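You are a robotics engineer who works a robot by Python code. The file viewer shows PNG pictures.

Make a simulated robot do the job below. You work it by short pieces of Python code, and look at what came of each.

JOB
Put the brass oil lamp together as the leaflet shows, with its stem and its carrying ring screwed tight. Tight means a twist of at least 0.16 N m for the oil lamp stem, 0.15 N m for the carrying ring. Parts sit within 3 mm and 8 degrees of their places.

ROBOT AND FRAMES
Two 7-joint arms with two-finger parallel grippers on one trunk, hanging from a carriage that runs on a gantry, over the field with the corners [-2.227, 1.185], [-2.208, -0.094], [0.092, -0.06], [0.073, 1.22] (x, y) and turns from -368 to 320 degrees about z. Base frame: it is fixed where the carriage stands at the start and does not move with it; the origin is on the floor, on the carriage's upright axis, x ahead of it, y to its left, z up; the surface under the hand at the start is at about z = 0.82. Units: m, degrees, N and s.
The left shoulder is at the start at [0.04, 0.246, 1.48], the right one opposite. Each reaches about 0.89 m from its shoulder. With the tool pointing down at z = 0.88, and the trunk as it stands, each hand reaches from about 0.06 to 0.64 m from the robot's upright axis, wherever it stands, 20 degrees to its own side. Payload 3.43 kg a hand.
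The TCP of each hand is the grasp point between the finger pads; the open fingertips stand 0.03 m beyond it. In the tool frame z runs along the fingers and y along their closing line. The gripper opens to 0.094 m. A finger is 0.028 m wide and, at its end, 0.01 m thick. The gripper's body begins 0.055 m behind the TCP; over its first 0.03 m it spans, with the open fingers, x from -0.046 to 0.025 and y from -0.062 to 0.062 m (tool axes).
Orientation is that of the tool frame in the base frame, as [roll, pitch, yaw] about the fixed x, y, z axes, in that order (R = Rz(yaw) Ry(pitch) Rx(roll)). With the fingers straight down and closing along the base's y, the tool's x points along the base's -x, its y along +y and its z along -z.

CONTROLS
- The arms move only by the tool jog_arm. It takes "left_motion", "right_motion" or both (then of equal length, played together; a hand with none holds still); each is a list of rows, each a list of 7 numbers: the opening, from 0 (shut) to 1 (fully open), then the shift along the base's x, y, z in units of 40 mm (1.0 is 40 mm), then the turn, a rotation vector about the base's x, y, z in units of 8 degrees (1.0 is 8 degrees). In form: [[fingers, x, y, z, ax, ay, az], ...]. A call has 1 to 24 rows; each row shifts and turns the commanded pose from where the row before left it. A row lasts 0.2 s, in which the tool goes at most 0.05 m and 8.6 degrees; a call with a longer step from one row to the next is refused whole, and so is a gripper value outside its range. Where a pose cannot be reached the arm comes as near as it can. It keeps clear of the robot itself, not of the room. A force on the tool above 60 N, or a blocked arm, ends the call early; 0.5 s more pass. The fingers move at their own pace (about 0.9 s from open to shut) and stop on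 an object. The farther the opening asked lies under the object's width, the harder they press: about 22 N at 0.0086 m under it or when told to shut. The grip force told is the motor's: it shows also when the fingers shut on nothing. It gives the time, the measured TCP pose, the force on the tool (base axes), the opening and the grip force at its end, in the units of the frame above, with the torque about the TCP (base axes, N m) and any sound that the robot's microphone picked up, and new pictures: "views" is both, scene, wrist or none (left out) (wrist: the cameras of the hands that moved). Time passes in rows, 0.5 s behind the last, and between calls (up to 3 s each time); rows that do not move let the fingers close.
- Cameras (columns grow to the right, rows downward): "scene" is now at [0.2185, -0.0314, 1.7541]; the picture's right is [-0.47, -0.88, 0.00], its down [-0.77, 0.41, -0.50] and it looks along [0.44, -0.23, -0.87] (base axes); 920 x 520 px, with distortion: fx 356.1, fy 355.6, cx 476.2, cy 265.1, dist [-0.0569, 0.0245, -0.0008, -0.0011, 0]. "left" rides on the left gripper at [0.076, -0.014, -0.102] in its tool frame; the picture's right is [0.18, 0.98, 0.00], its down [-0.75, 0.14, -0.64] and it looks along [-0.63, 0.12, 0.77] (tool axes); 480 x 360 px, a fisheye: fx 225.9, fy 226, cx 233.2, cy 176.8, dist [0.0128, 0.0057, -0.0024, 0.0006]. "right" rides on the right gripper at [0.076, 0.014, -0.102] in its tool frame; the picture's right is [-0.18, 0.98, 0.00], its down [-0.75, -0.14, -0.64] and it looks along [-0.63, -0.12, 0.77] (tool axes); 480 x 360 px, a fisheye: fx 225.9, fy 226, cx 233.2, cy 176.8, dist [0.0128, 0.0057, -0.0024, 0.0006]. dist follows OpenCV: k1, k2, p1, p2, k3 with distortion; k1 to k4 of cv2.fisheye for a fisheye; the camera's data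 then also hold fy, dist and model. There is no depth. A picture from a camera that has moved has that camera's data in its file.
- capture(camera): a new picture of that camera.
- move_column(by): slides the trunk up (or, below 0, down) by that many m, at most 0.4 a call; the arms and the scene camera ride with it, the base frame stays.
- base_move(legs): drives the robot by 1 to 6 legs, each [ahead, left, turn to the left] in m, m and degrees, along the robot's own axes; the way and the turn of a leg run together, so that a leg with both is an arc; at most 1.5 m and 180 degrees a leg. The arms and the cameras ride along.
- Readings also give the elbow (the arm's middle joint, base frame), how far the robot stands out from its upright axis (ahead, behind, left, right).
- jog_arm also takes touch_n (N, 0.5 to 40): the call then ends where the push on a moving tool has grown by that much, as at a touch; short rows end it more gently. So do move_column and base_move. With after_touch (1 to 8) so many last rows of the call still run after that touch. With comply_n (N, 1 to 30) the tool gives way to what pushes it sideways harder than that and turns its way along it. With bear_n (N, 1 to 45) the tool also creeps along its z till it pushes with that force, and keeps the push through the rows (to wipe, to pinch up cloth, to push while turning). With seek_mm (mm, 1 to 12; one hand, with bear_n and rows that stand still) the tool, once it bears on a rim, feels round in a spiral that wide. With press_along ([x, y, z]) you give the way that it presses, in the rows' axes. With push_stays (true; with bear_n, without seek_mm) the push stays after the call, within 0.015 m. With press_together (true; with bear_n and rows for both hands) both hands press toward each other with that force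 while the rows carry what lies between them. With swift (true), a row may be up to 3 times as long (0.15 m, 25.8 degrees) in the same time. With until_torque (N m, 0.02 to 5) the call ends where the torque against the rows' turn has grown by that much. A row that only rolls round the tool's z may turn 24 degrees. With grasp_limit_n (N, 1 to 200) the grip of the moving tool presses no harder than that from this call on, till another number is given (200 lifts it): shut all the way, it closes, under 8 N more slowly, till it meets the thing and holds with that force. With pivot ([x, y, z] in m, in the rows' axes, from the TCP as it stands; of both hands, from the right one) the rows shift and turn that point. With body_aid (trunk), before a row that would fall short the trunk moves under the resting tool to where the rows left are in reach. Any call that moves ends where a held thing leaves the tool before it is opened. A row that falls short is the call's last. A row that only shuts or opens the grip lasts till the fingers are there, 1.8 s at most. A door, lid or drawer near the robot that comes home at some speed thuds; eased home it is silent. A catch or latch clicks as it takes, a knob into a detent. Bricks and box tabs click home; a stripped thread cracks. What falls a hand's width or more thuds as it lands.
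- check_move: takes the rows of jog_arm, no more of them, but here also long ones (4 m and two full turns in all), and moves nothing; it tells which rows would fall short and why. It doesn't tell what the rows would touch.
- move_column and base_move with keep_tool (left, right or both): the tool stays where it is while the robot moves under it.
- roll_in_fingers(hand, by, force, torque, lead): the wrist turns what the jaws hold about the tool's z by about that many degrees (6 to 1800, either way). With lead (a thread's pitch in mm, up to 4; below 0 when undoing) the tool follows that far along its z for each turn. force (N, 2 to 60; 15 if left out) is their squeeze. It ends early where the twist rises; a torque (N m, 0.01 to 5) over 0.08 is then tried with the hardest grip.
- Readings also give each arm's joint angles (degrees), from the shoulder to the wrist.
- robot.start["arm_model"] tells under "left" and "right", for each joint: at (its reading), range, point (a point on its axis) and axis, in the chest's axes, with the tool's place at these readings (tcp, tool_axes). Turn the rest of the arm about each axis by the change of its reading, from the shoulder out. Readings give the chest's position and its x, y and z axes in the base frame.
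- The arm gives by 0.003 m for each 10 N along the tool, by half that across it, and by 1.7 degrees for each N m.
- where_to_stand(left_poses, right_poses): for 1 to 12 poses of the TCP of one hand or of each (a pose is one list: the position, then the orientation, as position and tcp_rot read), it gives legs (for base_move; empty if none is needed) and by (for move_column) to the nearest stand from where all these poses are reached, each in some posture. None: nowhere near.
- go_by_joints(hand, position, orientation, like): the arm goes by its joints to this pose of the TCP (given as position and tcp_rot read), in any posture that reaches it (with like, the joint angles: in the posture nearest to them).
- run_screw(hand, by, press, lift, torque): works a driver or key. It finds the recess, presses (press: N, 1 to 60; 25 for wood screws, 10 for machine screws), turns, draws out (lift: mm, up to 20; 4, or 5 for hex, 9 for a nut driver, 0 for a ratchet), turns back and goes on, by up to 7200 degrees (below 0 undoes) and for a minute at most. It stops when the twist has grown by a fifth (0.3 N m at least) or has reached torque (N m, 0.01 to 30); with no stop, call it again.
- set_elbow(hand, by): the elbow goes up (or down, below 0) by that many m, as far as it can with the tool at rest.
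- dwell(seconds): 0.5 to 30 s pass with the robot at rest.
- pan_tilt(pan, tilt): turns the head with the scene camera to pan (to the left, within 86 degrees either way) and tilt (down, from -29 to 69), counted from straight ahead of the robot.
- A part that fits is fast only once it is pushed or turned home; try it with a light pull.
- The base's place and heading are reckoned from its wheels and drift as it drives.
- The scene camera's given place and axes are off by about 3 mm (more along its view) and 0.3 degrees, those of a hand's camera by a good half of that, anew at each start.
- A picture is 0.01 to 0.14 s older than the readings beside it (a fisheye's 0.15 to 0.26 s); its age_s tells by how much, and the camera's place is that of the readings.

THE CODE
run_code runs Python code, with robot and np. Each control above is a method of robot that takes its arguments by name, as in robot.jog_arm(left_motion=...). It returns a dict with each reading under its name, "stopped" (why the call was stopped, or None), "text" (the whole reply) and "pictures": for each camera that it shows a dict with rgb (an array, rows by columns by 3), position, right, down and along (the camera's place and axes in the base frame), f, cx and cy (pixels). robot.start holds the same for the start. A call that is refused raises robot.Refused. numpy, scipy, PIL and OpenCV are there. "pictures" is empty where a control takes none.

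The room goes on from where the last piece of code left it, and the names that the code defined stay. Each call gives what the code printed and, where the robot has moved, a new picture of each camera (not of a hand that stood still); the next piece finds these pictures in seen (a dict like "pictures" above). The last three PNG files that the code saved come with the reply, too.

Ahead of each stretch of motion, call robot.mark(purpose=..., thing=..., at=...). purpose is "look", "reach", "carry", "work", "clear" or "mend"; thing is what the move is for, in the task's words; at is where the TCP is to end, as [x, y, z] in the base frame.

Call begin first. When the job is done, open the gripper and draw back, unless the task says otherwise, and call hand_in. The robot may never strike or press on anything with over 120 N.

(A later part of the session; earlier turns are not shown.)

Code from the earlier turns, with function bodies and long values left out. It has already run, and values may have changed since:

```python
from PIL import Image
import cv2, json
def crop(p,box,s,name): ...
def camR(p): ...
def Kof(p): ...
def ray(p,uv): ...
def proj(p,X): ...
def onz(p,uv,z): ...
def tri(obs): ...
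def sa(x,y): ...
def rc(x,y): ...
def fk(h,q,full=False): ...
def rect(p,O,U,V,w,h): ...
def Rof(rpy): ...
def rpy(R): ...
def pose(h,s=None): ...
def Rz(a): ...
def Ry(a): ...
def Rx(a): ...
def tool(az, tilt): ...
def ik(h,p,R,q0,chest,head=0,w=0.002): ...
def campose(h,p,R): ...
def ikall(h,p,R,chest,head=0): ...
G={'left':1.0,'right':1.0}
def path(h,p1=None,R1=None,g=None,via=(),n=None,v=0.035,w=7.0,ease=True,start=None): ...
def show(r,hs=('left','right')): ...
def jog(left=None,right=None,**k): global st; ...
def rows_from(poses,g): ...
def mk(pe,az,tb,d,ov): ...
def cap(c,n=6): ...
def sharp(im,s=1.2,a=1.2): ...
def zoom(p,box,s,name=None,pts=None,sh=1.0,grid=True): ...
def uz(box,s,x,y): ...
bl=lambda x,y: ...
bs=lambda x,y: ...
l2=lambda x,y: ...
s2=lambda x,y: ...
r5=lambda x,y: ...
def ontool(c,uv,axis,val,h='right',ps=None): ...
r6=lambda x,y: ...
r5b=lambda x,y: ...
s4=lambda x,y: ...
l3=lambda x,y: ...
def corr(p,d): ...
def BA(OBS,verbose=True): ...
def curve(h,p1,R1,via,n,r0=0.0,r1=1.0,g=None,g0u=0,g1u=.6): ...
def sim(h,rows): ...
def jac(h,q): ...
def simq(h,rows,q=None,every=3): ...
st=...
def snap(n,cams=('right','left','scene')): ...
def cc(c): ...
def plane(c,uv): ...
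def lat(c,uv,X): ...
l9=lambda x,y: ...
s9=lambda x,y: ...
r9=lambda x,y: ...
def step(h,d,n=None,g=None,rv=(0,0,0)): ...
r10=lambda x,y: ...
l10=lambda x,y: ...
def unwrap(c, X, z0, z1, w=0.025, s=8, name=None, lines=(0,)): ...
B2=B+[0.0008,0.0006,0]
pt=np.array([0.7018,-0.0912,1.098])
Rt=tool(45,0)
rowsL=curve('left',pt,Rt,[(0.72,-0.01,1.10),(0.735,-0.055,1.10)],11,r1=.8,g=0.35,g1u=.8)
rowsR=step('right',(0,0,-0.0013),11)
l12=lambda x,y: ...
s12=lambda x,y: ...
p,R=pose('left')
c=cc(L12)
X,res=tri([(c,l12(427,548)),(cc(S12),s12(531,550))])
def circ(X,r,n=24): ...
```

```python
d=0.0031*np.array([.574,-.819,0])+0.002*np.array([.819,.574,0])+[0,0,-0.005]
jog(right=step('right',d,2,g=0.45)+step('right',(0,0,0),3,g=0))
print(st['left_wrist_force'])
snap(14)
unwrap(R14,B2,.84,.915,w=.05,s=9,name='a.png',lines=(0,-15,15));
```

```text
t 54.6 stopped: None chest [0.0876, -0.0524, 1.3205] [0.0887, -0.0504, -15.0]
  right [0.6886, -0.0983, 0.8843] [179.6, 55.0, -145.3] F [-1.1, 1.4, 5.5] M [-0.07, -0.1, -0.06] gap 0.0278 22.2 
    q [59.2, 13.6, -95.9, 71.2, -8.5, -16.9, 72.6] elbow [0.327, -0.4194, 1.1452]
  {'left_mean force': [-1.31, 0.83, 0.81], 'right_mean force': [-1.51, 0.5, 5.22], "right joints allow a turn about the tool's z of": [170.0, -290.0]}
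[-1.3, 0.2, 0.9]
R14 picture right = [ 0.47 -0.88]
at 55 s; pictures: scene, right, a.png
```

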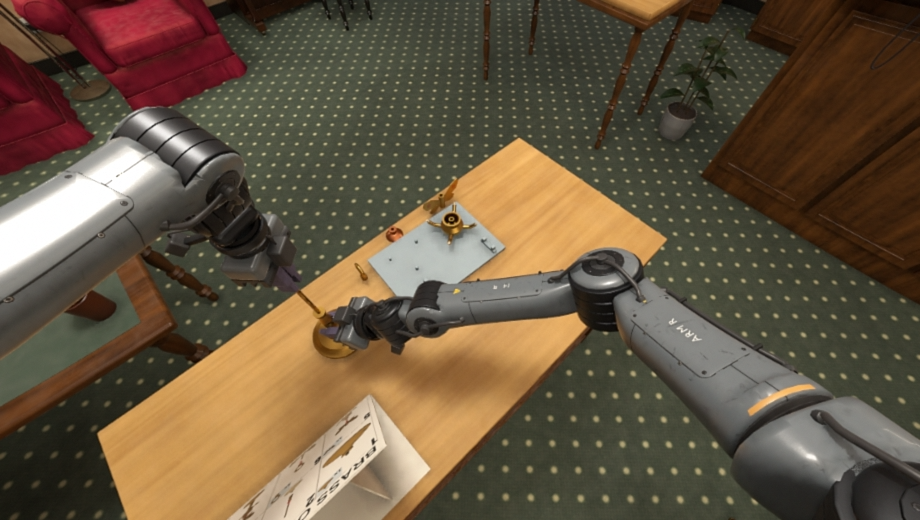

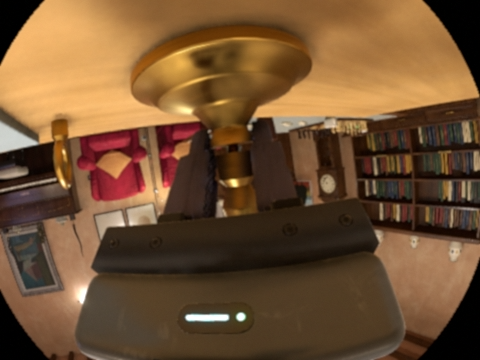

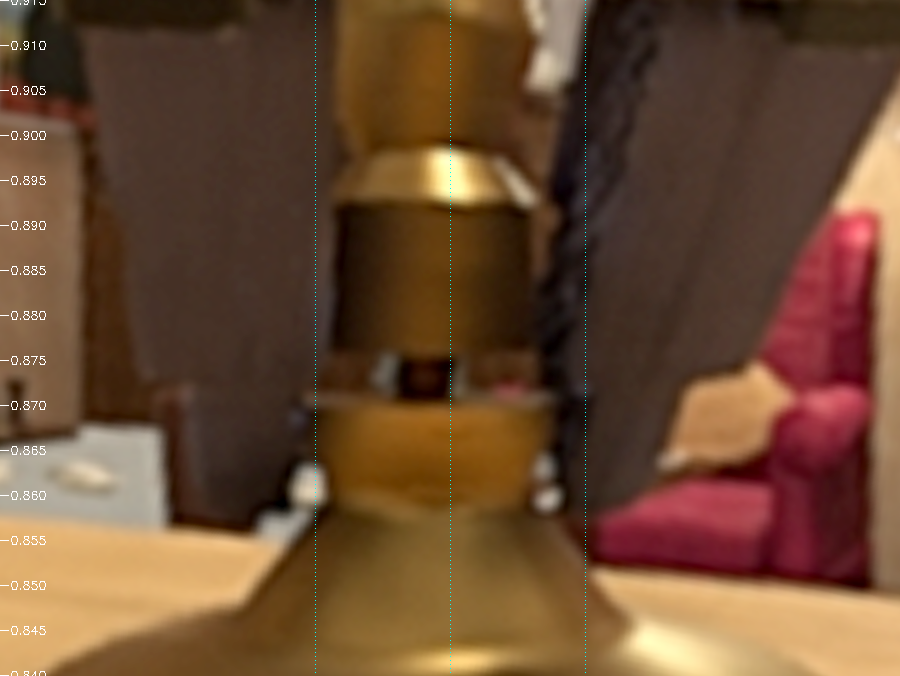

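```python
robot.mark(purpose='work',thing='oil lamp stem',at=[0.699,-0.092,1.092])
rows=step('left',(0,0,-0.0007),1)+step('left',(0,0,-0.0006),10,rv=(0,0,-180))
c=robot.check_move(left_motion=rows); print(c['text'])
if 'every row' in c['text']:
    jog(left=rows,until_torque=0.12); print(st['right_wrist_force'],st['right_moment'])
    snap(15)
    Image.fromarray(np.hstack([unwrap(x,B2,.855,.905,w=.025,s=12,lines=(0,)) for x in (R14,R15)])).save('a.png')
```

```text
every row is in reach
t 57.3 stopped: None chest [0.0887, -0.0519, 1.32] [0.0887, -0.0504, -15.0]
  left [0.7014, -0.0893, 1.0964] [179.9, 0.1, -134.7] F [2.4, 3.7, 3.5] M [0.01, 0.05, -0.02] gap 0.0076 22.2 
    q [115.7, 7.7, -133.5, 71.7, -59.3, 36.0, -145.9] elbow [0.5005, 0.1187, 1.4482]
  {"left joints allow a turn about the tool's z of": [30.0, -330.0]}
[-4.7, -1.3, 7.3] [0.03, -0.08, -0.09]
R14 picture right = [ 0.47 -0.88]
R15 picture right = [ 0.47 -0.88]
at 57 s; pictures: scene, left, a.png
```

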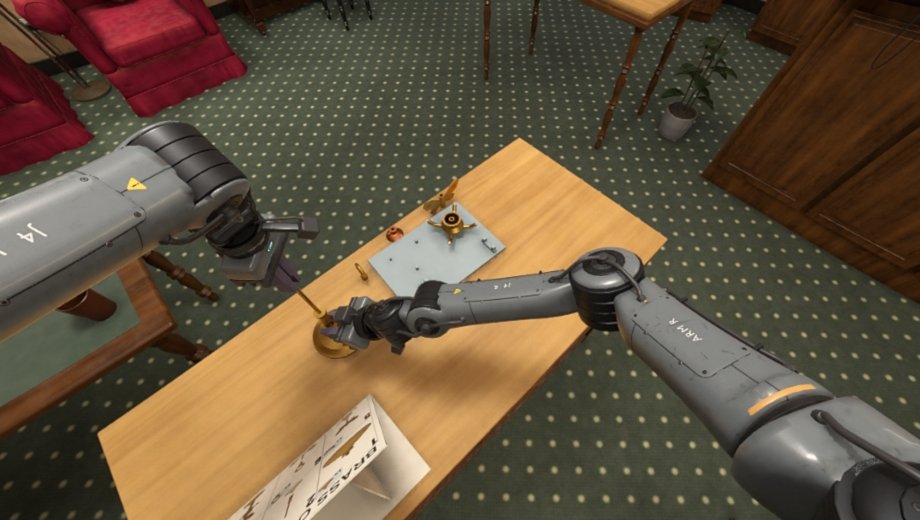

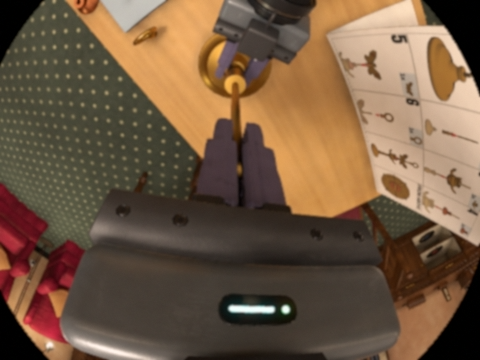

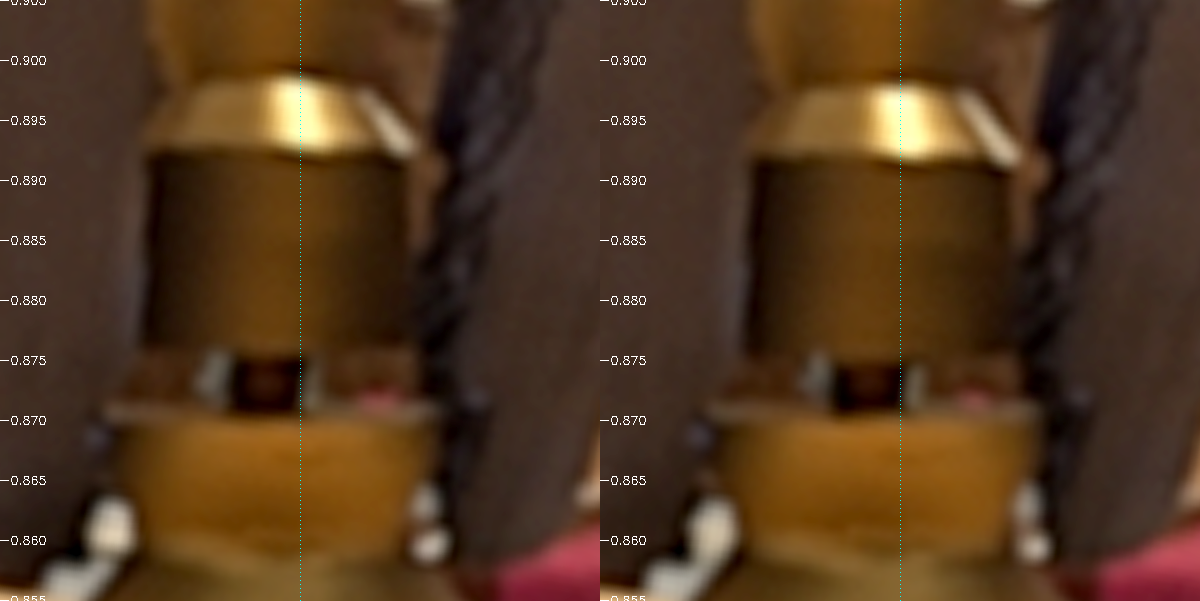

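```python
Image.fromarray(np.hstack([zoom(x,(195,20,275,190),6) for x in (L14,L15)])).save('a.png')
Image.fromarray(np.hstack([zoom(x,(260,250,370,365),5) for x in (S11,S14,S15)])).save('b.png')
def shift(a,b,box):
    x0,y0,x1,y1=box; A=cv2.cvtColor(a['rgb'],cv2.COLOR_RGB2GRAY).astype(np.float32);Bb=cv2.cvtColor(b['rgb'],cv2.COLOR_RGB2GRAY).astype(np.float32)
    W=np.array([[1,0,x0],[0,1,y0]],np.float32)
    r,W=cv2.findTransformECC(A[y0:y1,x0:x1],Bb,W,cv2.MOTION_TRANSLATION,(3,100,1e-6),None,1); return np.round(W[:,2]-[x0,y0],2),round(r,3)
print('foot',shift(R14,R15,(135,25,315,115)),'table',shift(R14,R15,(40,100,90,135)),'stem',shift(R14,R15,(220,170,252,200)))
```

```text
foot (array([ 0.09, -0.11]), 0.998) table (array([ 0.18, -0.13]), 0.999) stem (array([-0.23, -1.11]), 0.996)
at 57 s; pictures: a.png, b.png
```

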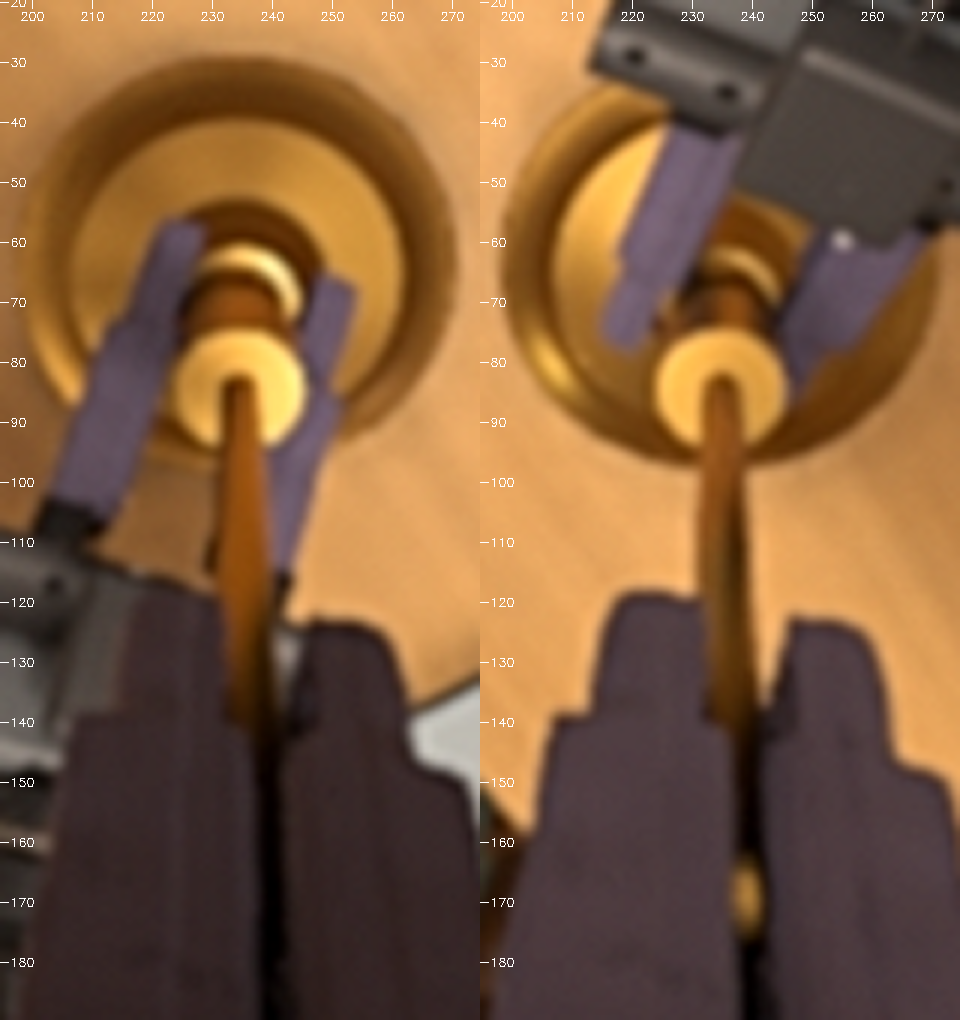

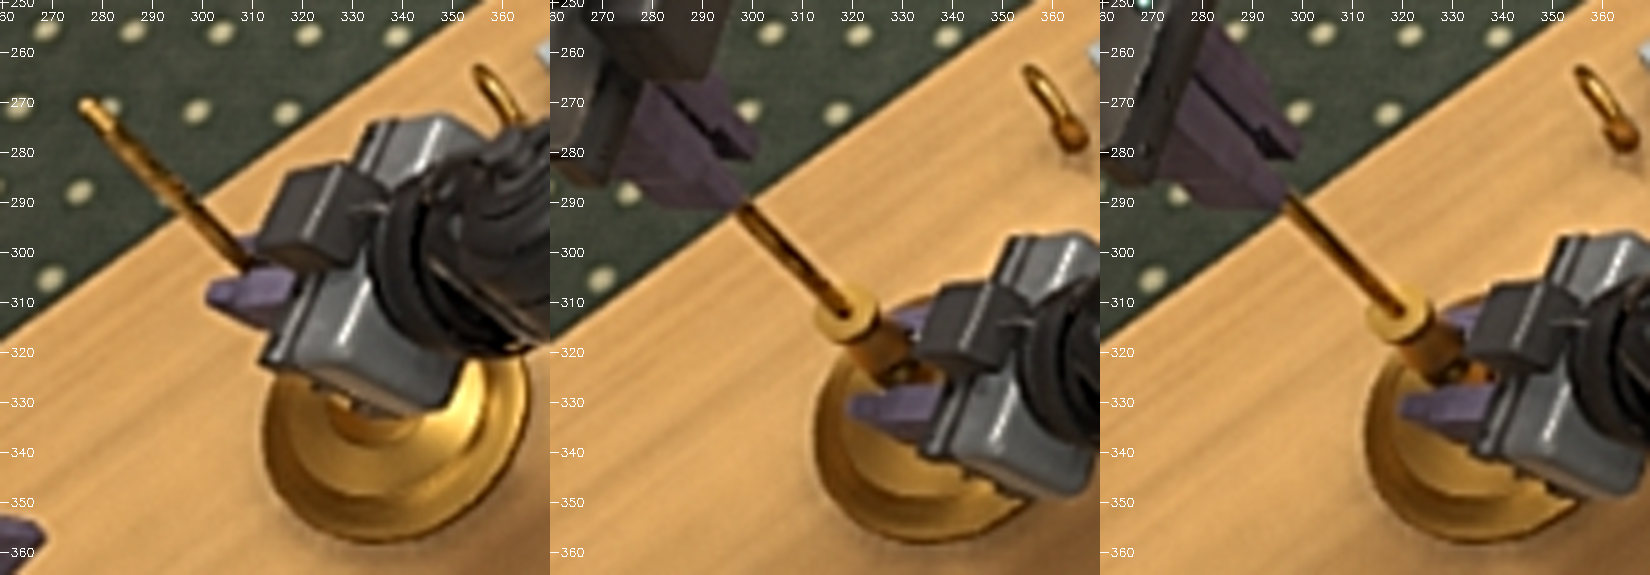

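```python
jog(left=step('left',(0.0012,0.0015,0.0003),1))
st=robot.roll_in_fingers(hand='left',by=720,force=15,lead=1.0); show(st); print(st['text'][-500:])
snap(16)
Image.fromarray(np.hstack([unwrap(x,B2,.855,.905,w=.025,s=12,lines=(0,)) for x in (R15,R16)])).save('a.png')
print('foot',shift(R15,R16,(135,25,315,115)),'stem',shift(R15,R16,(220,170,252,200)))
```

```text
t 58.0 stopped: None chest [0.0884, -0.0518, 1.32] [0.0886, -0.0504, -15.0]
  left [0.702, -0.091, 1.0939] [-180.0, 0.0, -134.9] F [-0.1, 4.8, 5.0] M [-0.08, 0.12, 0.01] gap 0.0076 22.1 
    q [115.6, 7.7, -133.6, 71.4, -59.2, 36.2, -146.3] elbow [0.5005, 0.1187, 1.4482]
  {"left joints allow a turn about the tool's z of": [30.0, -330.0]}
t 87.7 stopped: None chest [0.0883, -0.0522, 1.3195] [0.0887, -0.0504, -15.0]
  left [0.7006, -0.0899, 1.0928] [180.0, -0.2, -135.4] F [-0.3, -0.2, -0.3] M [-0.04, 0.0, -0.03] gap 0.0148 0.0 
    q [113.1, 9.2, -128.7, 69.9, -64.4, 33.2, -150.3] elbow [0.5051, 0.1207, 1.4363]
  right [0.6889, -0.0984, 0.8844] [179.6, 55.2, -145.2] F [-2.2, 0.4, 4.2] M [0.07, -0.25, 0.03] gap 0.0277 22.3 
    q [59.3, 13.7, -95.9, 71.4, -8.4, -16.8, 72.6] elbow [0.329, -0.422, 1.1444]
  {'left_mean force': [-0.22, -0.51, -0.34], 'right_mean force': [-1.35, 0.83, 5.23], 'fingers rolled': 720.0, 'strokes': 5}
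[0.07, -0.25, 0.03]
right_finger_gap: 0.0277
right_gripper_force: 22.3
right_joint angles: [59.3, 13.7, -95.9, 71.4, -8.4, -16.8, 72.6]
right_elbow: [0.329, -0.422, 1.1444]
trunk travel left (down, up): [-0.473, 0.308]
robot x, y, heading: [0.0887, -0.0504, -15.0]
stands out: [0.657, 0.094, 0.359, 0.37]
chest position: [0.0883, -0.0522, 1.3195]
chest axes: [[0.9669, -0.2551, 0.0001], [0.2551, 0.9669, 0.0001], [-0.0001, -0.0001, 1.0]]
head pan, tilt: [-28.2, 60.2]
fingers rolled: 720.0
strokes: 5
R15 picture right = [ 0.47 -0.88]
R16 picture right = [ 0.47 -0.88]
foot (array([-0.12, -0.06]), 0.998) stem (array([-0.83, -4.08]), 0.988)
at 88 s; pictures: scene, left, a.png
```

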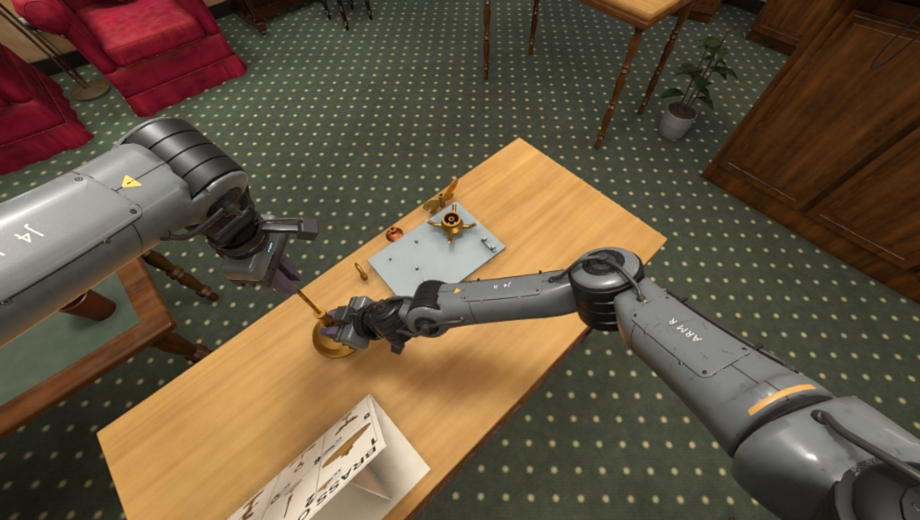

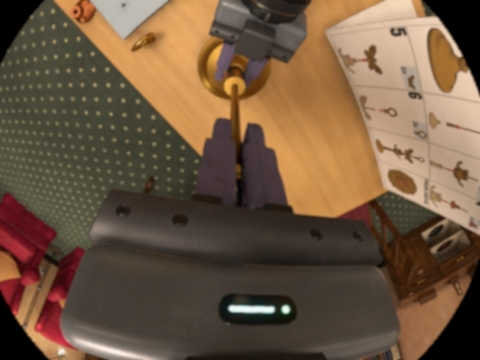

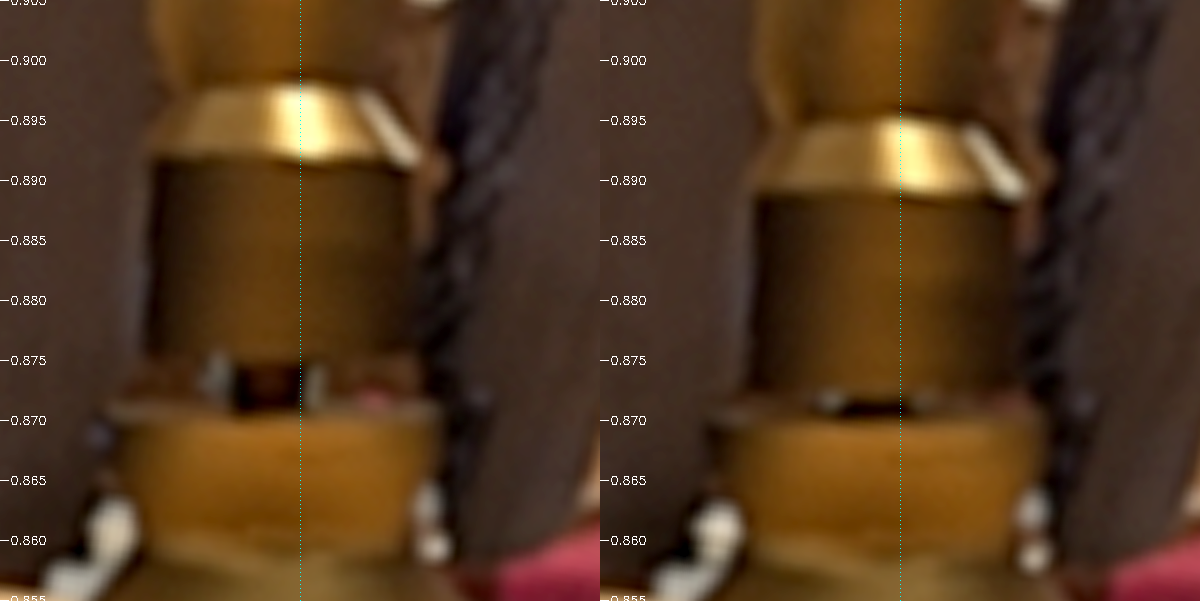

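```python
st=robot.roll_in_fingers(hand='left',by=800,force=15,lead=1.2,torque=0.22); show(st); print(st['text'][-300:])
snap(17)
Image.fromarray(np.hstack([unwrap(x,B2,.855,.905,w=.025,s=12,lines=(0,)) for x in (R16,R17)])).save('a.png')
print('foot',shift(R16,R17,(135,25,315,115)),'stem',shift(R16,R17,(220,166,252,196)))
```

```text
t 116.9 stopped: it turns too hard, or the strokes slip, at about 0.09 N m chest [0.0883, -0.0522, 1.3195] [0.0887, -0.0504, -15.0]
  left [0.7015, -0.0888, 1.0918] [180.0, -0.5, -119.8] F [0.7, 0.0, -0.2] M [-0.03, -0.01, -0.02] gap 0.0148 0.0 
    q [112.2, 9.8, -127.1, 69.4, -65.7, 32.2, -135.6] elbow [0.5067, 0.1262, 1.43]
  right [0.6891, -0.0985, 0.8845] [179.7, 55.1, -145.2] F [-0.4, 1.6, 5.1] M [0.05, -0.24, 0.05] gap 0.0275 22.0 
    q [59.3, 13.7, -95.9, 71.4, -8.4, -16.7, 72.5] elbow [0.328, -0.4201, 1.146]
  {'left_mean force': [-0.8, 0.08, 0.03], 'right_mean force': [-1.54, 0.88, 5.04], 'fingers rolled': 510.0, 'strokes': 5}
ands out: [0.656, 0.094, 0.363, 0.37]
chest position: [0.0883, -0.0522, 1.3195]
chest axes: [[0.9669, -0.2551, 0.0001], [0.2551, 0.9669, 0.0001], [-0.0001, -0.0001, 1.0]]
head pan, tilt: [-28.2, 60.2]
fingers rolled: 510.0
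strokes: 5
stopped: it turns too hard, or the strokes slip, at about 0.09 N m
R16 picture right = [ 0.47 -0.88]
R17 picture right = [ 0.48 -0.88]
foot (array([-0.09, -0.13]), 0.998) stem (array([-0.45, -2.96]), 0.994)
at 117 s; pictures: scene, left, a.png
```

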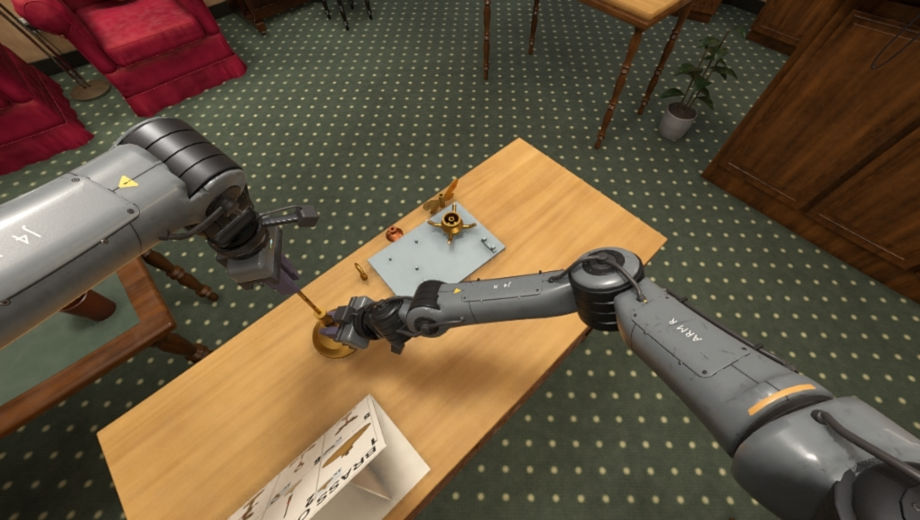

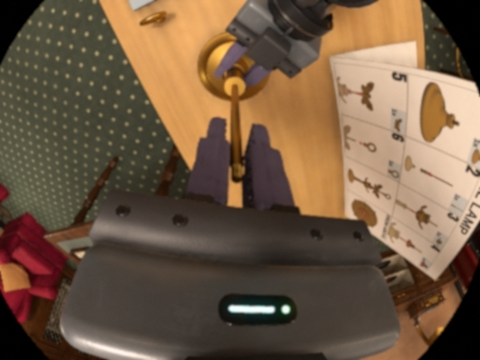

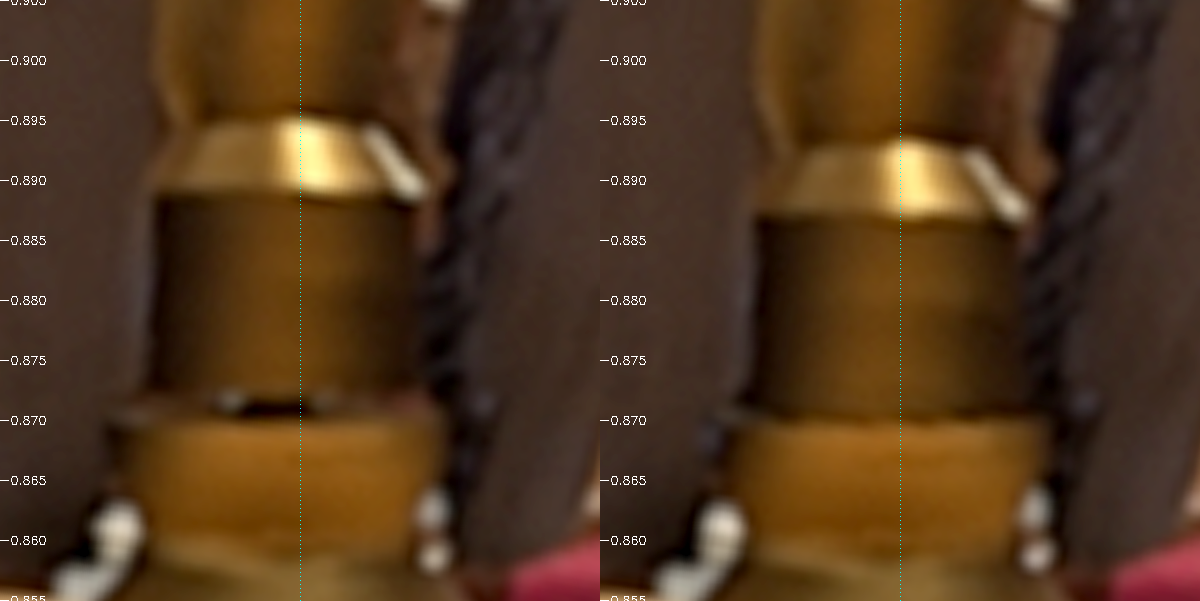

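```python
def boxd(P,lo,hi): return np.linalg.norm(np.maximum(np.maximum(np.array(lo)-P,P-np.array(hi)),0),axis=1)
def clear(h,p,R,gap,pts):
    P=(np.array(pts)-p)@R; sy=1 if h=='right' else -1
    body=np.minimum(boxd(P,(-.025,-.062,-.12),(.025,.062,-.055)),boxd(P,(-.046,-.022,-.09),(0,.022,-.055)))
    body=np.minimum(body,boxd(P,(-.04,-.04,-.23),(.04,.04,-.11)))
    cam=np.min([np.linalg.norm(P-np.array(c),axis=1)-r for c,r in [((.084,.015*sy,-.112),.024),((.055,.01*sy,-.125),.012)]],0)
    Pa=P.copy();Pa[:,1]=abs(Pa[:,1]); fing=np.minimum(boxd(Pa,(-.014,gap/2,-.055),(.014,gap/2+.01,.03)),boxd(Pa,(-.014,gap/2,-.055),(.014,gap/2+.019,.012)))
    return np.round([body.min(),cam.min(),fing.min()],3)
AX=np.array([0.7005,-0.0905])
rod=[[*AX,z] for z in np.linspace(.87,1.107,60)]
def hv(a): return np.array([np.cos(np.radians(a)),np.sin(np.radians(a)),0])
azc=-88; Rc=tool(azc,62); pc=np.r_[AX,0.950]-0.014*hv(azc)
rows=curve('left',pc,Rc,[(0.715,-0.04,1.10),(0.70,-0.04,0.99)],14,r1=.78,g=0.5,g1u=.3)
simq('left',rows)
for (p_,R_),r in zip(sim('left',rows),rows): print(p_,clear('left',p_,R_,r[0]*.094,rod),round(np.linalg.norm(r[4:])*8,1))
print(robot.check_move(left_motion=rows)['text'])
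```

```text
1 [ 112.   14. -125.   72.  -64.   31. -134.] [0.512  0.152  1.4263]
4 [ 105.   31. -118.   80.  -52.   28. -129.] [0.5162 0.2449 1.386 ]
7 [  93.   43. -110.   84.  -36.   28. -124.] [0.5021 0.3107 1.321 ]
10 [  77.   48. -103.   83.  -18.   29. -120.] [0.4826 0.3377 1.258 ]
13 [  71.   45. -102.   79.  -11.   30. -120.] [0.482  0.3235 1.2272]
14 [  70.   44. -102.   78.  -11.   29. -120.] [0.4831 0.3191 1.2239]
[ 0.7032 -0.0825  1.0922] [0.041 0.1   0.004] 4.9
[ 0.7057 -0.0705  1.0884] [0.04  0.091 0.009] 5.7
[ 0.7069 -0.0614  1.0792] [0.038 0.081 0.015] 6.4
[ 0.7071 -0.0558  1.0675] [0.039 0.072 0.022] 6.8
[ 0.7067 -0.0525  1.0548] [0.043 0.065 0.024] 7.1
[ 0.706  -0.0508  1.0419] [0.051 0.059 0.025] 7.2
[ 0.7051 -0.0505  1.0289] [0.058 0.056 0.025] 7.1
[ 0.7041 -0.0513  1.0159] [0.063 0.057 0.024] 6.8
[ 0.7031 -0.0532  1.003 ] [0.066 0.059 0.023] 6.3
[ 0.7022 -0.0561  0.9904] [0.068 0.063 0.022] 5.7
[ 0.7013 -0.0602  0.978 ] [0.067 0.067 0.022] 4.5
[ 0.7005 -0.0655  0.9661] [0.062 0.062 0.023] 0.0
[ 0.7001 -0.0724  0.955 ] [0.055 0.055 0.023] 0.0
[ 0.7    -0.0765  0.95  ] [0.051 0.051 0.023] 0.0
every row is in reach
at 117 s; pictures: scene
```

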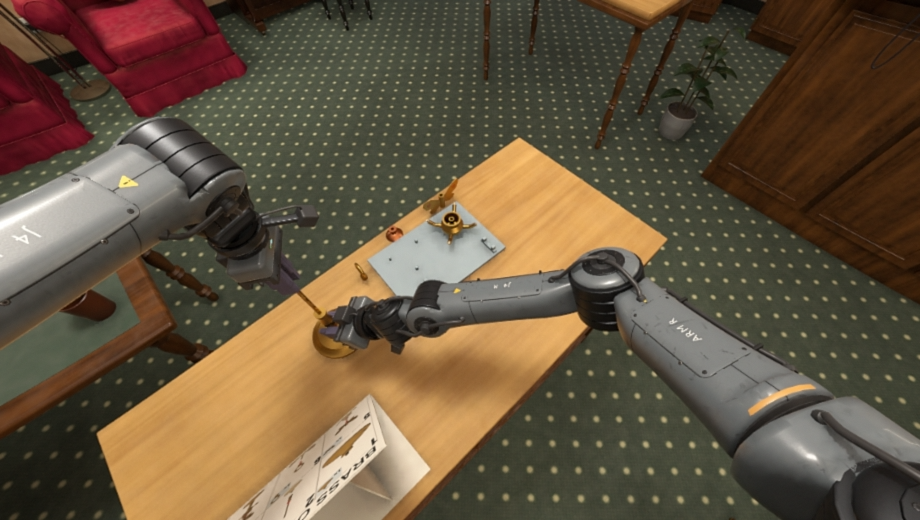

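```python
azc=-98; Rc=tool(azc,58); pc=np.r_[AX,0.947]-0.017*hv(azc)
G['left']=0.38
rows=step('left',(0.001,0.002,0),2,g=0.38)+path('left',n=2)[:0]
rows=curve('left',pc,Rc,[(0.72,-0.05,1.10),(0.705,-0.05,0.99)],14,r1=.78,g=0.38)
rows=[[0.38,0,0,0,0,0,0]]+rows
for (p_,R_),r in list(zip(sim('left',rows),rows))[::2]: print(p_,clear('left',p_,R_,r[0]*.094,rod))
c=robot.check_move(left_motion=rows);print(c['text'])
if 'every row' in c['text']:
    robot.mark(purpose='reach',thing='oil lamp stem',at=list(map(float,pc)))
    jog(left=rows[:10])
    if st['left_elbow'][2]>1.25 and st['stopped'] is None:
        jog(left=rows[10:]); print(st['right_wrist_force'],st['right_moment'])
        snap(18); zoom(L18,(160,70,320,220),6,'a.png')
```

```text
[ 0.7015 -0.0888  1.0918] [0.04  0.104 0.018]
[ 0.7082 -0.0725  1.0869] [0.038 0.09  0.017]
[ 0.7106 -0.0616  1.0645] [0.032 0.069 0.019]
[ 0.71   -0.0579  1.0395] [0.042 0.053 0.019]
[ 0.7083 -0.0578  1.0142] [0.054 0.046 0.017]
[ 0.7062 -0.0606  0.9891] [0.061 0.051 0.017]
[ 0.7041 -0.0664  0.9645] [0.058 0.052 0.018]
[ 0.7029 -0.0737  0.947 ] [0.05  0.045 0.018]
every row is in reach
t 119.8 stopped: None chest [0.0883, -0.0522, 1.3195] [0.0887, -0.0504, -15.0]
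  left [0.7072, -0.0597, 1.0023] [-177.9, -49.7, -102.5] F [0.3, -0.4, 0.3] M [-0.01, -0.01, -0.04] gap 0.0354 0.0 
    q [84.9, 41.4, -106.7, 75.9, -31.8, 36.5, -128.3] elbow [0.5062, 0.2996, 1.2842]
  {"left joints allow a turn about the tool's z of": [70.0, -330.0]}
t 121.3 stopped: None chest [0.0883, -0.0522, 1.3195] [0.0887, -0.0504, -15.0]
  left [0.7038, -0.0758, 0.9468] [179.7, -58.1, -97.6] F [-0.7, -0.4, -0.1] M [0.0, -0.03, 0.01] gap 0.0354 0.0 
    q [73.5, 39.0, -102.8, 69.1, -21.8, 39.5, -127.9] elbow [0.4977, 0.2894, 1.2307]
  {"left joints allow a turn about the tool's z of": [80.0, -350.0]}
[-1.0, 1.2, 4.9] [0.07, -0.16, 0.05]
at 121 s; pictures: scene, left, a.png
```

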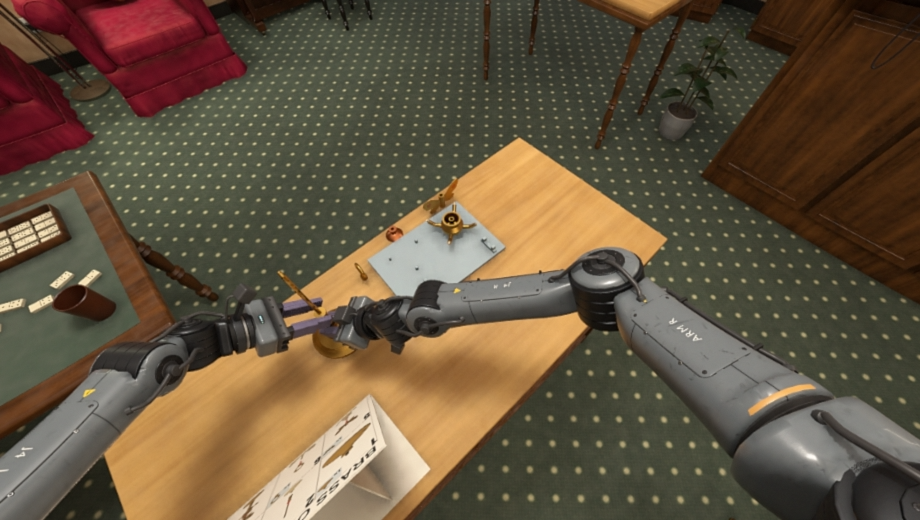

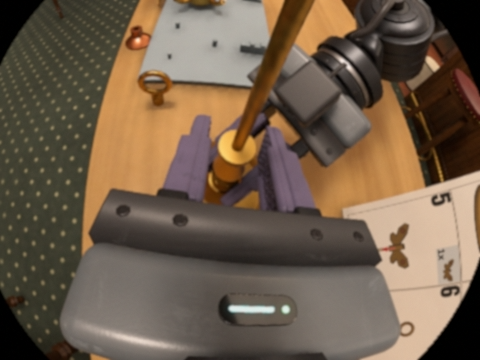

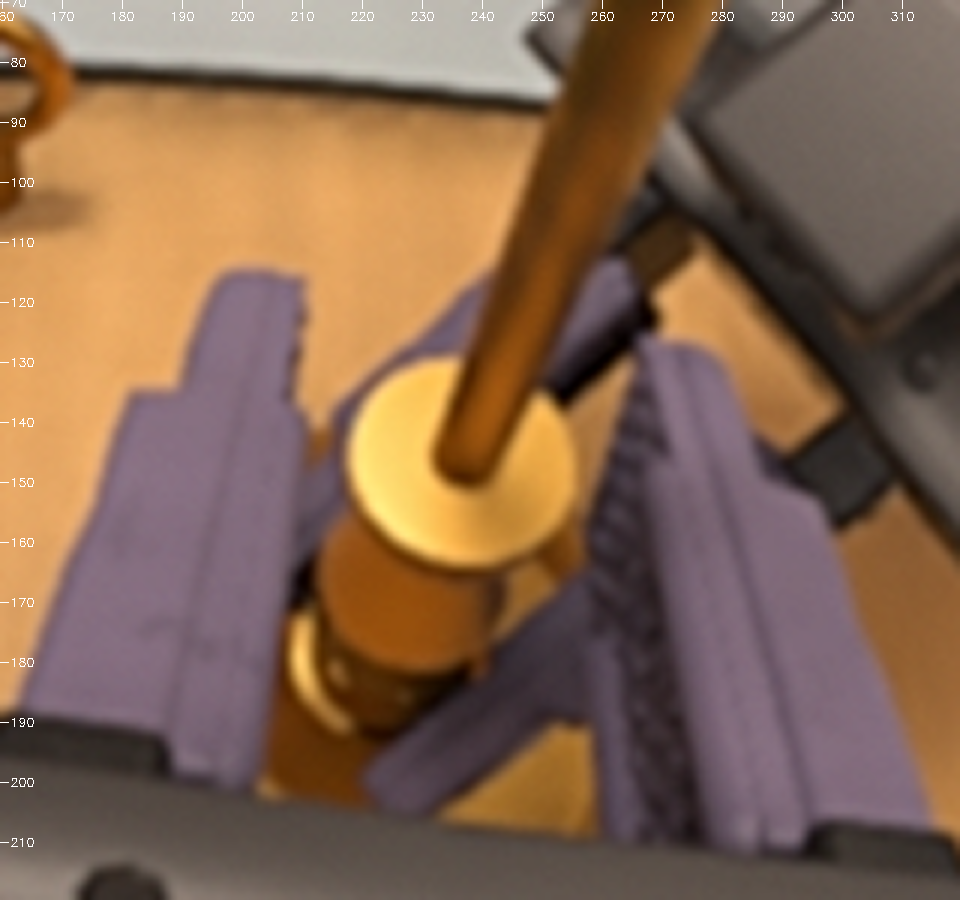

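```python
l18=lambda x,y:uz((160,70),6,x,y)
p,R=pose('left'); c=cc(L18)
for z in (.938,.941):
    X=onz(c,l18(463,460),z); print(X,R.T@(X-p),np.linalg.norm(onz(c,l18(349,440),z)-onz(c,l18(577,480),z)))
print('cam in tool',R.T@(L18['position']-p))
for i in range(4):
    r=robot.capture(camera='left'); print({k:r.get(k) for k in ['clock','left_wrist_force','left_moment','left_position']})
print(r['text'])
```

```text
[ 0.7021 -0.0923  0.938 ] [ 0.0013 -0.0006  0.0188] 0.02484752328547986
[ 0.7027 -0.0909  0.941 ] [ 0.0031 -0.001   0.0159] 0.024267996118987945
cam in tool [ 0.0773 -0.0161 -0.1045]
{'clock': None, 'left_wrist_force': None, 'left_moment': None, 'left_position': None}
{'clock': None, 'left_wrist_force': None, 'left_moment': None, 'left_position': None}
{'clock': None, 'left_wrist_force': None, 'left_moment': None, 'left_position': None}
{'clock': None, 'left_wrist_force': None, 'left_moment': None, 'left_position': None}
taken
at 121 s; pictures: none, as the robot has not moved
```

```python
def wrench(n=3):
    global st
    o={h:[] for h in ('left','right')}
    for _ in range(n):
        st=robot.dwell(seconds=0.5)
        for h in o: o[h].append(np.r_[st.get(h+'_mean force',st[h+'_wrist_force']),st[h+'_moment']])
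    return {h:np.array(v) for h,v in o.items()}
W0=wrench(3); print(W0)
piv=np.array([0.7027,-0.0909,0.94])-p; pivT=R.T@piv
robot.mark(purpose='work',thing='oil lamp stem',at=[0.708,-0.077,0.947])
jog(left=step('left',R@[0,-0.0006,0],1,g=0.2)+step('left',(0,0,0),2,g=0))
rows=step('left',(0,0,0),16,rv=(0,0,-24))
print(robot.check_move(left_motion=rows)['text'])
jog(left=rows,pivot=list(map(float,piv)),until_torque=0.2)
def twist(W,W0,h,pivT):
    r=-(pose(h)[1]@pivT); d=W[h]-W0[h].mean(0); return d[:,5]+np.cross(r,d[:,:3])[:,2]
pivR=np.array([0.0192,0,0.0208])
W=wrench(3); print(W); print(twist(W,W0,'left',pivT),twist(W,W0,'right',pivR))
```

```text
{'left': array([[-0.12,  0.14, -0.05,  0.03,  0.  ,  0.  ],
       [-0.09, -0.11,  0.23,  0.  , -0.01, -0.01],
       [ 0.25, -0.29, -0.06,  0.01,  0.02,  0.03]]), 'right': array([[-1.63,  0.72,  5.  ,  0.07, -0.25,  0.08],
       [-1.15,  0.55,  4.93,  0.  ,  0.05, -0.06],
       [-1.53,  1.  ,  5.39,  0.05, -0.01,  0.07]])}
t 124.3 stopped: None chest [0.0882, -0.0526, 1.3192] [0.0887, -0.0504, -15.0]
  left [0.7029, -0.0768, 0.9472] [179.6, -57.9, -97.7] F [-3.3, 0.6, 0.2] M [-0.02, 0.1, 0.01] gap 0.0237 22.1 
    q [73.8, 38.8, -103.0, 69.1, -22.1, 39.5, -127.9] elbow [0.4982, 0.2898, 1.2324]
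  {'left_mean force': [-3.74, 0.54, 1.19], 'right_mean force': [-0.07, 0.7, 5.74], "left joints allow a turn about the tool's z of": [80.0, -350.0]}
every row is in reach
t 126.6 stopped: stopped in row 7 (left hand): the torque grew by the amount asked; the commanded pose is now the measured one chest [0.0884, -0.0527, 1.3191] [0.0887, -0.0504, -15.0]
  left [0.7055, -0.0762, 0.9463] [179.8, -57.9, -106.4] F [1.2, 0.6, -0.2] M [0.0, 0.01, -0.1] gap 0.0237 21.1 
    q [76.7, 33.5, -108.2, 60.6, -24.2, 50.5, -133.1] elbow [0.5128, 0.2573, 1.2408]
  {"left joints allow a turn about the tool's z of": [80.0, -350.0], 'stopped in row 7 (left hand)': 'the torque grew by the amount asked; the commanded pose is now the measured one'}
{'left': array([[ 0.69,  0.11,  0.02,  0.03, -0.04, -0.06],
       [ 0.57,  0.28,  0.14,  0.05, -0.02, -0.08],
       [ 0.72,  0.33, -0.02, -0.01, -0.01, -0.11]]), 'right': array([[-0.07, -0.18,  0.02,  0.02, -0.12,  0.03],
       [-0.04, -0.09, -0.05, -0.07,  0.08, -0.04],
       [-0.12, -0.13, -0.37,  0.07, -0.08,  0.07]])}
[-0.076  -0.0936 -0.1257] [ 0.0096 -0.0608  0.0491]
at 128 s; pictures: scene, left
```

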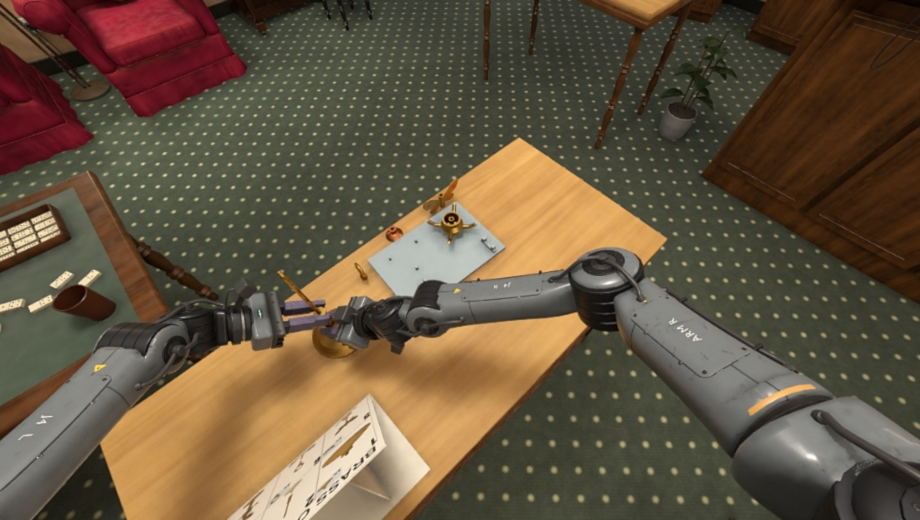

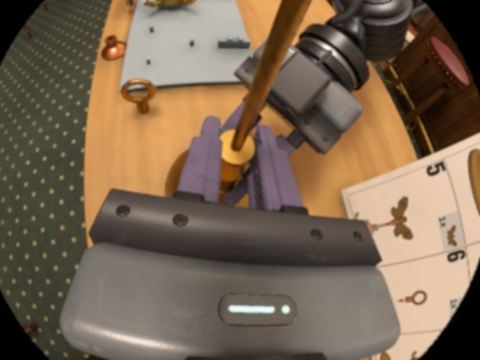

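```python
p,R=pose('left')
jog(left=step('left',(0,0,0),3,rv=(0,0,-3)),pivot=list(map(float,R@pivT)))
W=wrench(3); print(W); print(twist(W,W0,'left',pivT),twist(W,W0,'right',pivR))
```

```text
t 129.0 stopped: None chest [0.0883, -0.0527, 1.3192] [0.0887, -0.0504, -15.0]
  left [0.7064, -0.0773, 0.9479] [179.8, -57.8, -108.8] F [-2.7, 0.8, 0.1] M [-0.05, -0.01, 0.2] gap 0.0236 21.9 
    q [77.4, 31.6, -110.1, 57.7, -24.5, 53.9, -134.5] elbow [0.5104, 0.2467, 1.2416]
  {"left joints allow a turn about the tool's z of": [80.0, -360.0]}
{'left': array([[-1.83,  0.39,  0.64,  0.03,  0.02,  0.15],
       [-1.79,  0.28,  0.97,  0.01,  0.03,  0.17],
       [-1.99,  0.14,  1.06,  0.03, -0.01,  0.15]]), 'right': array([[ 0.12,  0.37,  0.26,  0.  ,  0.06,  0.02],
       [ 0.26,  0.15,  0.26,  0.05, -0.1 ,  0.02],
       [ 0.36,  0.  ,  0.2 ,  0.01,  0.04,  0.03]])}
[0.1721 0.1911 0.1734] [-0.0025 -0.0009  0.0102]
at 130 s; pictures: scene
```

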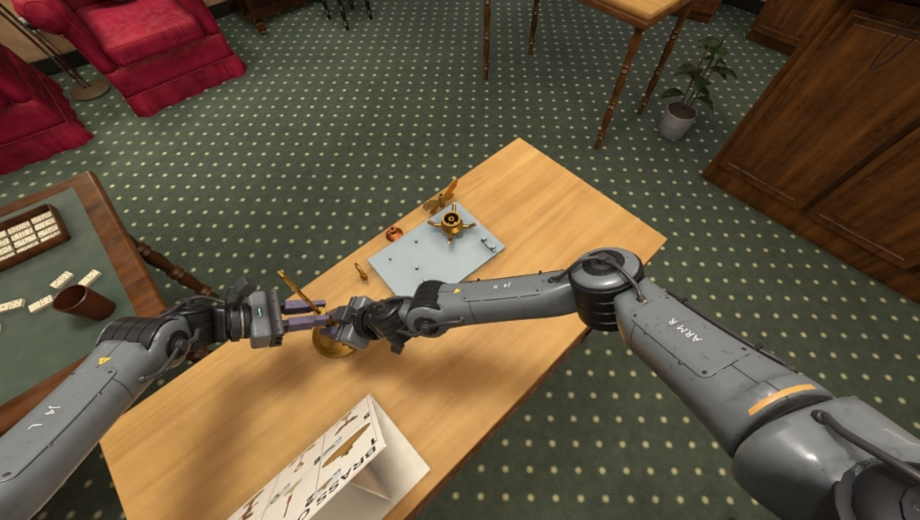

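```python
p,R=pose('left')
jog(left=step('left',(0,0,0),4,rv=(0,0,-5)),pivot=list(map(float,R@pivT)))
W=wrench(3); print(W); print(twist(W,W0,'left',pivT),twist(W,W0,'right',pivR))
snap(19)
```

```text
t 131.6 stopped: None chest [0.0882, -0.0528, 1.3192] [0.0887, -0.0504, -15.0]
  left [0.7074, -0.0781, 0.9476] [179.7, -57.8, -113.8] F [-2.0, -2.2, 1.9] M [-0.01, -0.02, 0.15] gap 0.0237 22.1 
    q [78.7, 27.4, -114.4, 51.5, -24.6, 61.3, -137.1] elbow [0.5146, 0.2224, 1.2447]
  {"left joints allow a turn about the tool's z of": [90.0, -350.0]}
{'left': array([[-2.81, -1.53,  1.94,  0.01,  0.01,  0.18],
       [-2.26, -1.87,  1.54, -0.03,  0.04,  0.08],
       [-2.83, -1.42,  1.92,  0.  , -0.03,  0.15]]), 'right': array([[ 0.84,  0.64,  0.66,  0.02,  0.01, -0.07],
       [ 0.88,  0.87,  0.56,  0.01, -0.17,  0.  ],
       [ 0.82,  0.89,  0.73, -0.01,  0.03, -0.08]])}
[0.2055 0.0959 0.1763] [-0.0912 -0.0222 -0.1025]
at 133 s; pictures: scene, left
```

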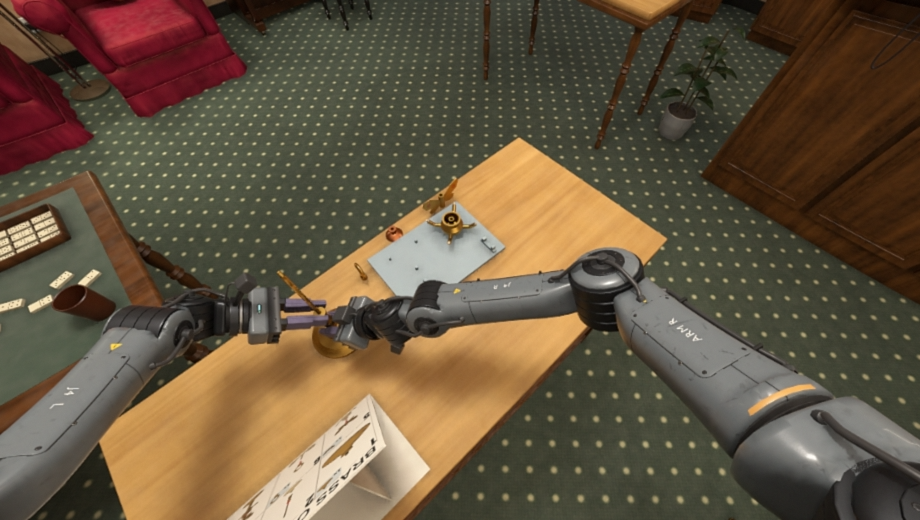

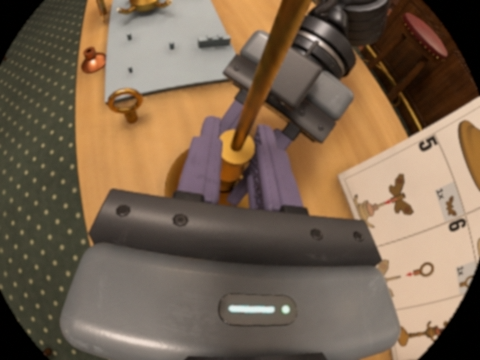

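```python
W=wrench(8); print(W['left'].mean(0),W['right'].mean(0)); t=twist(W,W0,'left',pivT); print(t,t.mean(),twist(W,W0,'right',pivR).mean())
print('foot',shift(R17,R19,(135,25,315,115)),'table',shift(R17,R19,(40,100,90,135)))
Image.fromarray(np.hstack([zoom(x,(195,110,285,200),7) for x in (L18,L19)])).save('a.png')
Image.fromarray(np.vstack([zoom(x,(120,20,320,215),4) for x in (R18,R19)])).save('b.png')
p,R=pose('left'); ax=p+R@pivT
ps=[(ax+Rz(-a)@(p-ax),Rz(-a)@R) for a in np.arange(0,25,2)]
print(robot.check_move(left_motion=rows_from(ps,0))['text']); simq('left',rows_from(ps,0),every=2)
```

```text
[-2.5562 -1.6538  1.61   -0.0263  0.0213  0.1175] [ 0.7213  0.7312  0.4425  0.0312 -0.0625 -0.025 ]
[0.1238 0.155  0.1202 0.1215 0.1386 0.1492 0.149  0.1526] 0.13873006737179916 -0.04709620252643875
foot (array([-0.09,  0.1 ]), 0.942) table (array([-0.03, -0.16]), 0.999)
every row is in reach
1 [  79.   25. -116.   49.  -24.   64. -138.] [0.5199 0.2118 1.2451]
3 [  79.   22. -120.   43.  -23.   70. -139.] [0.5212 0.191  1.2437]
5 [  79.   18. -124.   37.  -22.   77. -140.] [0.5204 0.1692 1.239 ]
7 [  78.   14. -128.   29.  -19.   84. -140.] [0.5167 0.146  1.2293]
9 [  74.    8. -132.   18.  -13.   92. -137.] [0.5064 0.1181 1.2082]
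11 [  69.    4. -133.    5.   -0.  101. -128.] [0.4896 0.0951 1.1796]
12 [  71.    5. -134.    9.    0.  100. -129.] [0.4954 0.1019 1.1886]
at 137 s; pictures: scene, a.png, b.png
```

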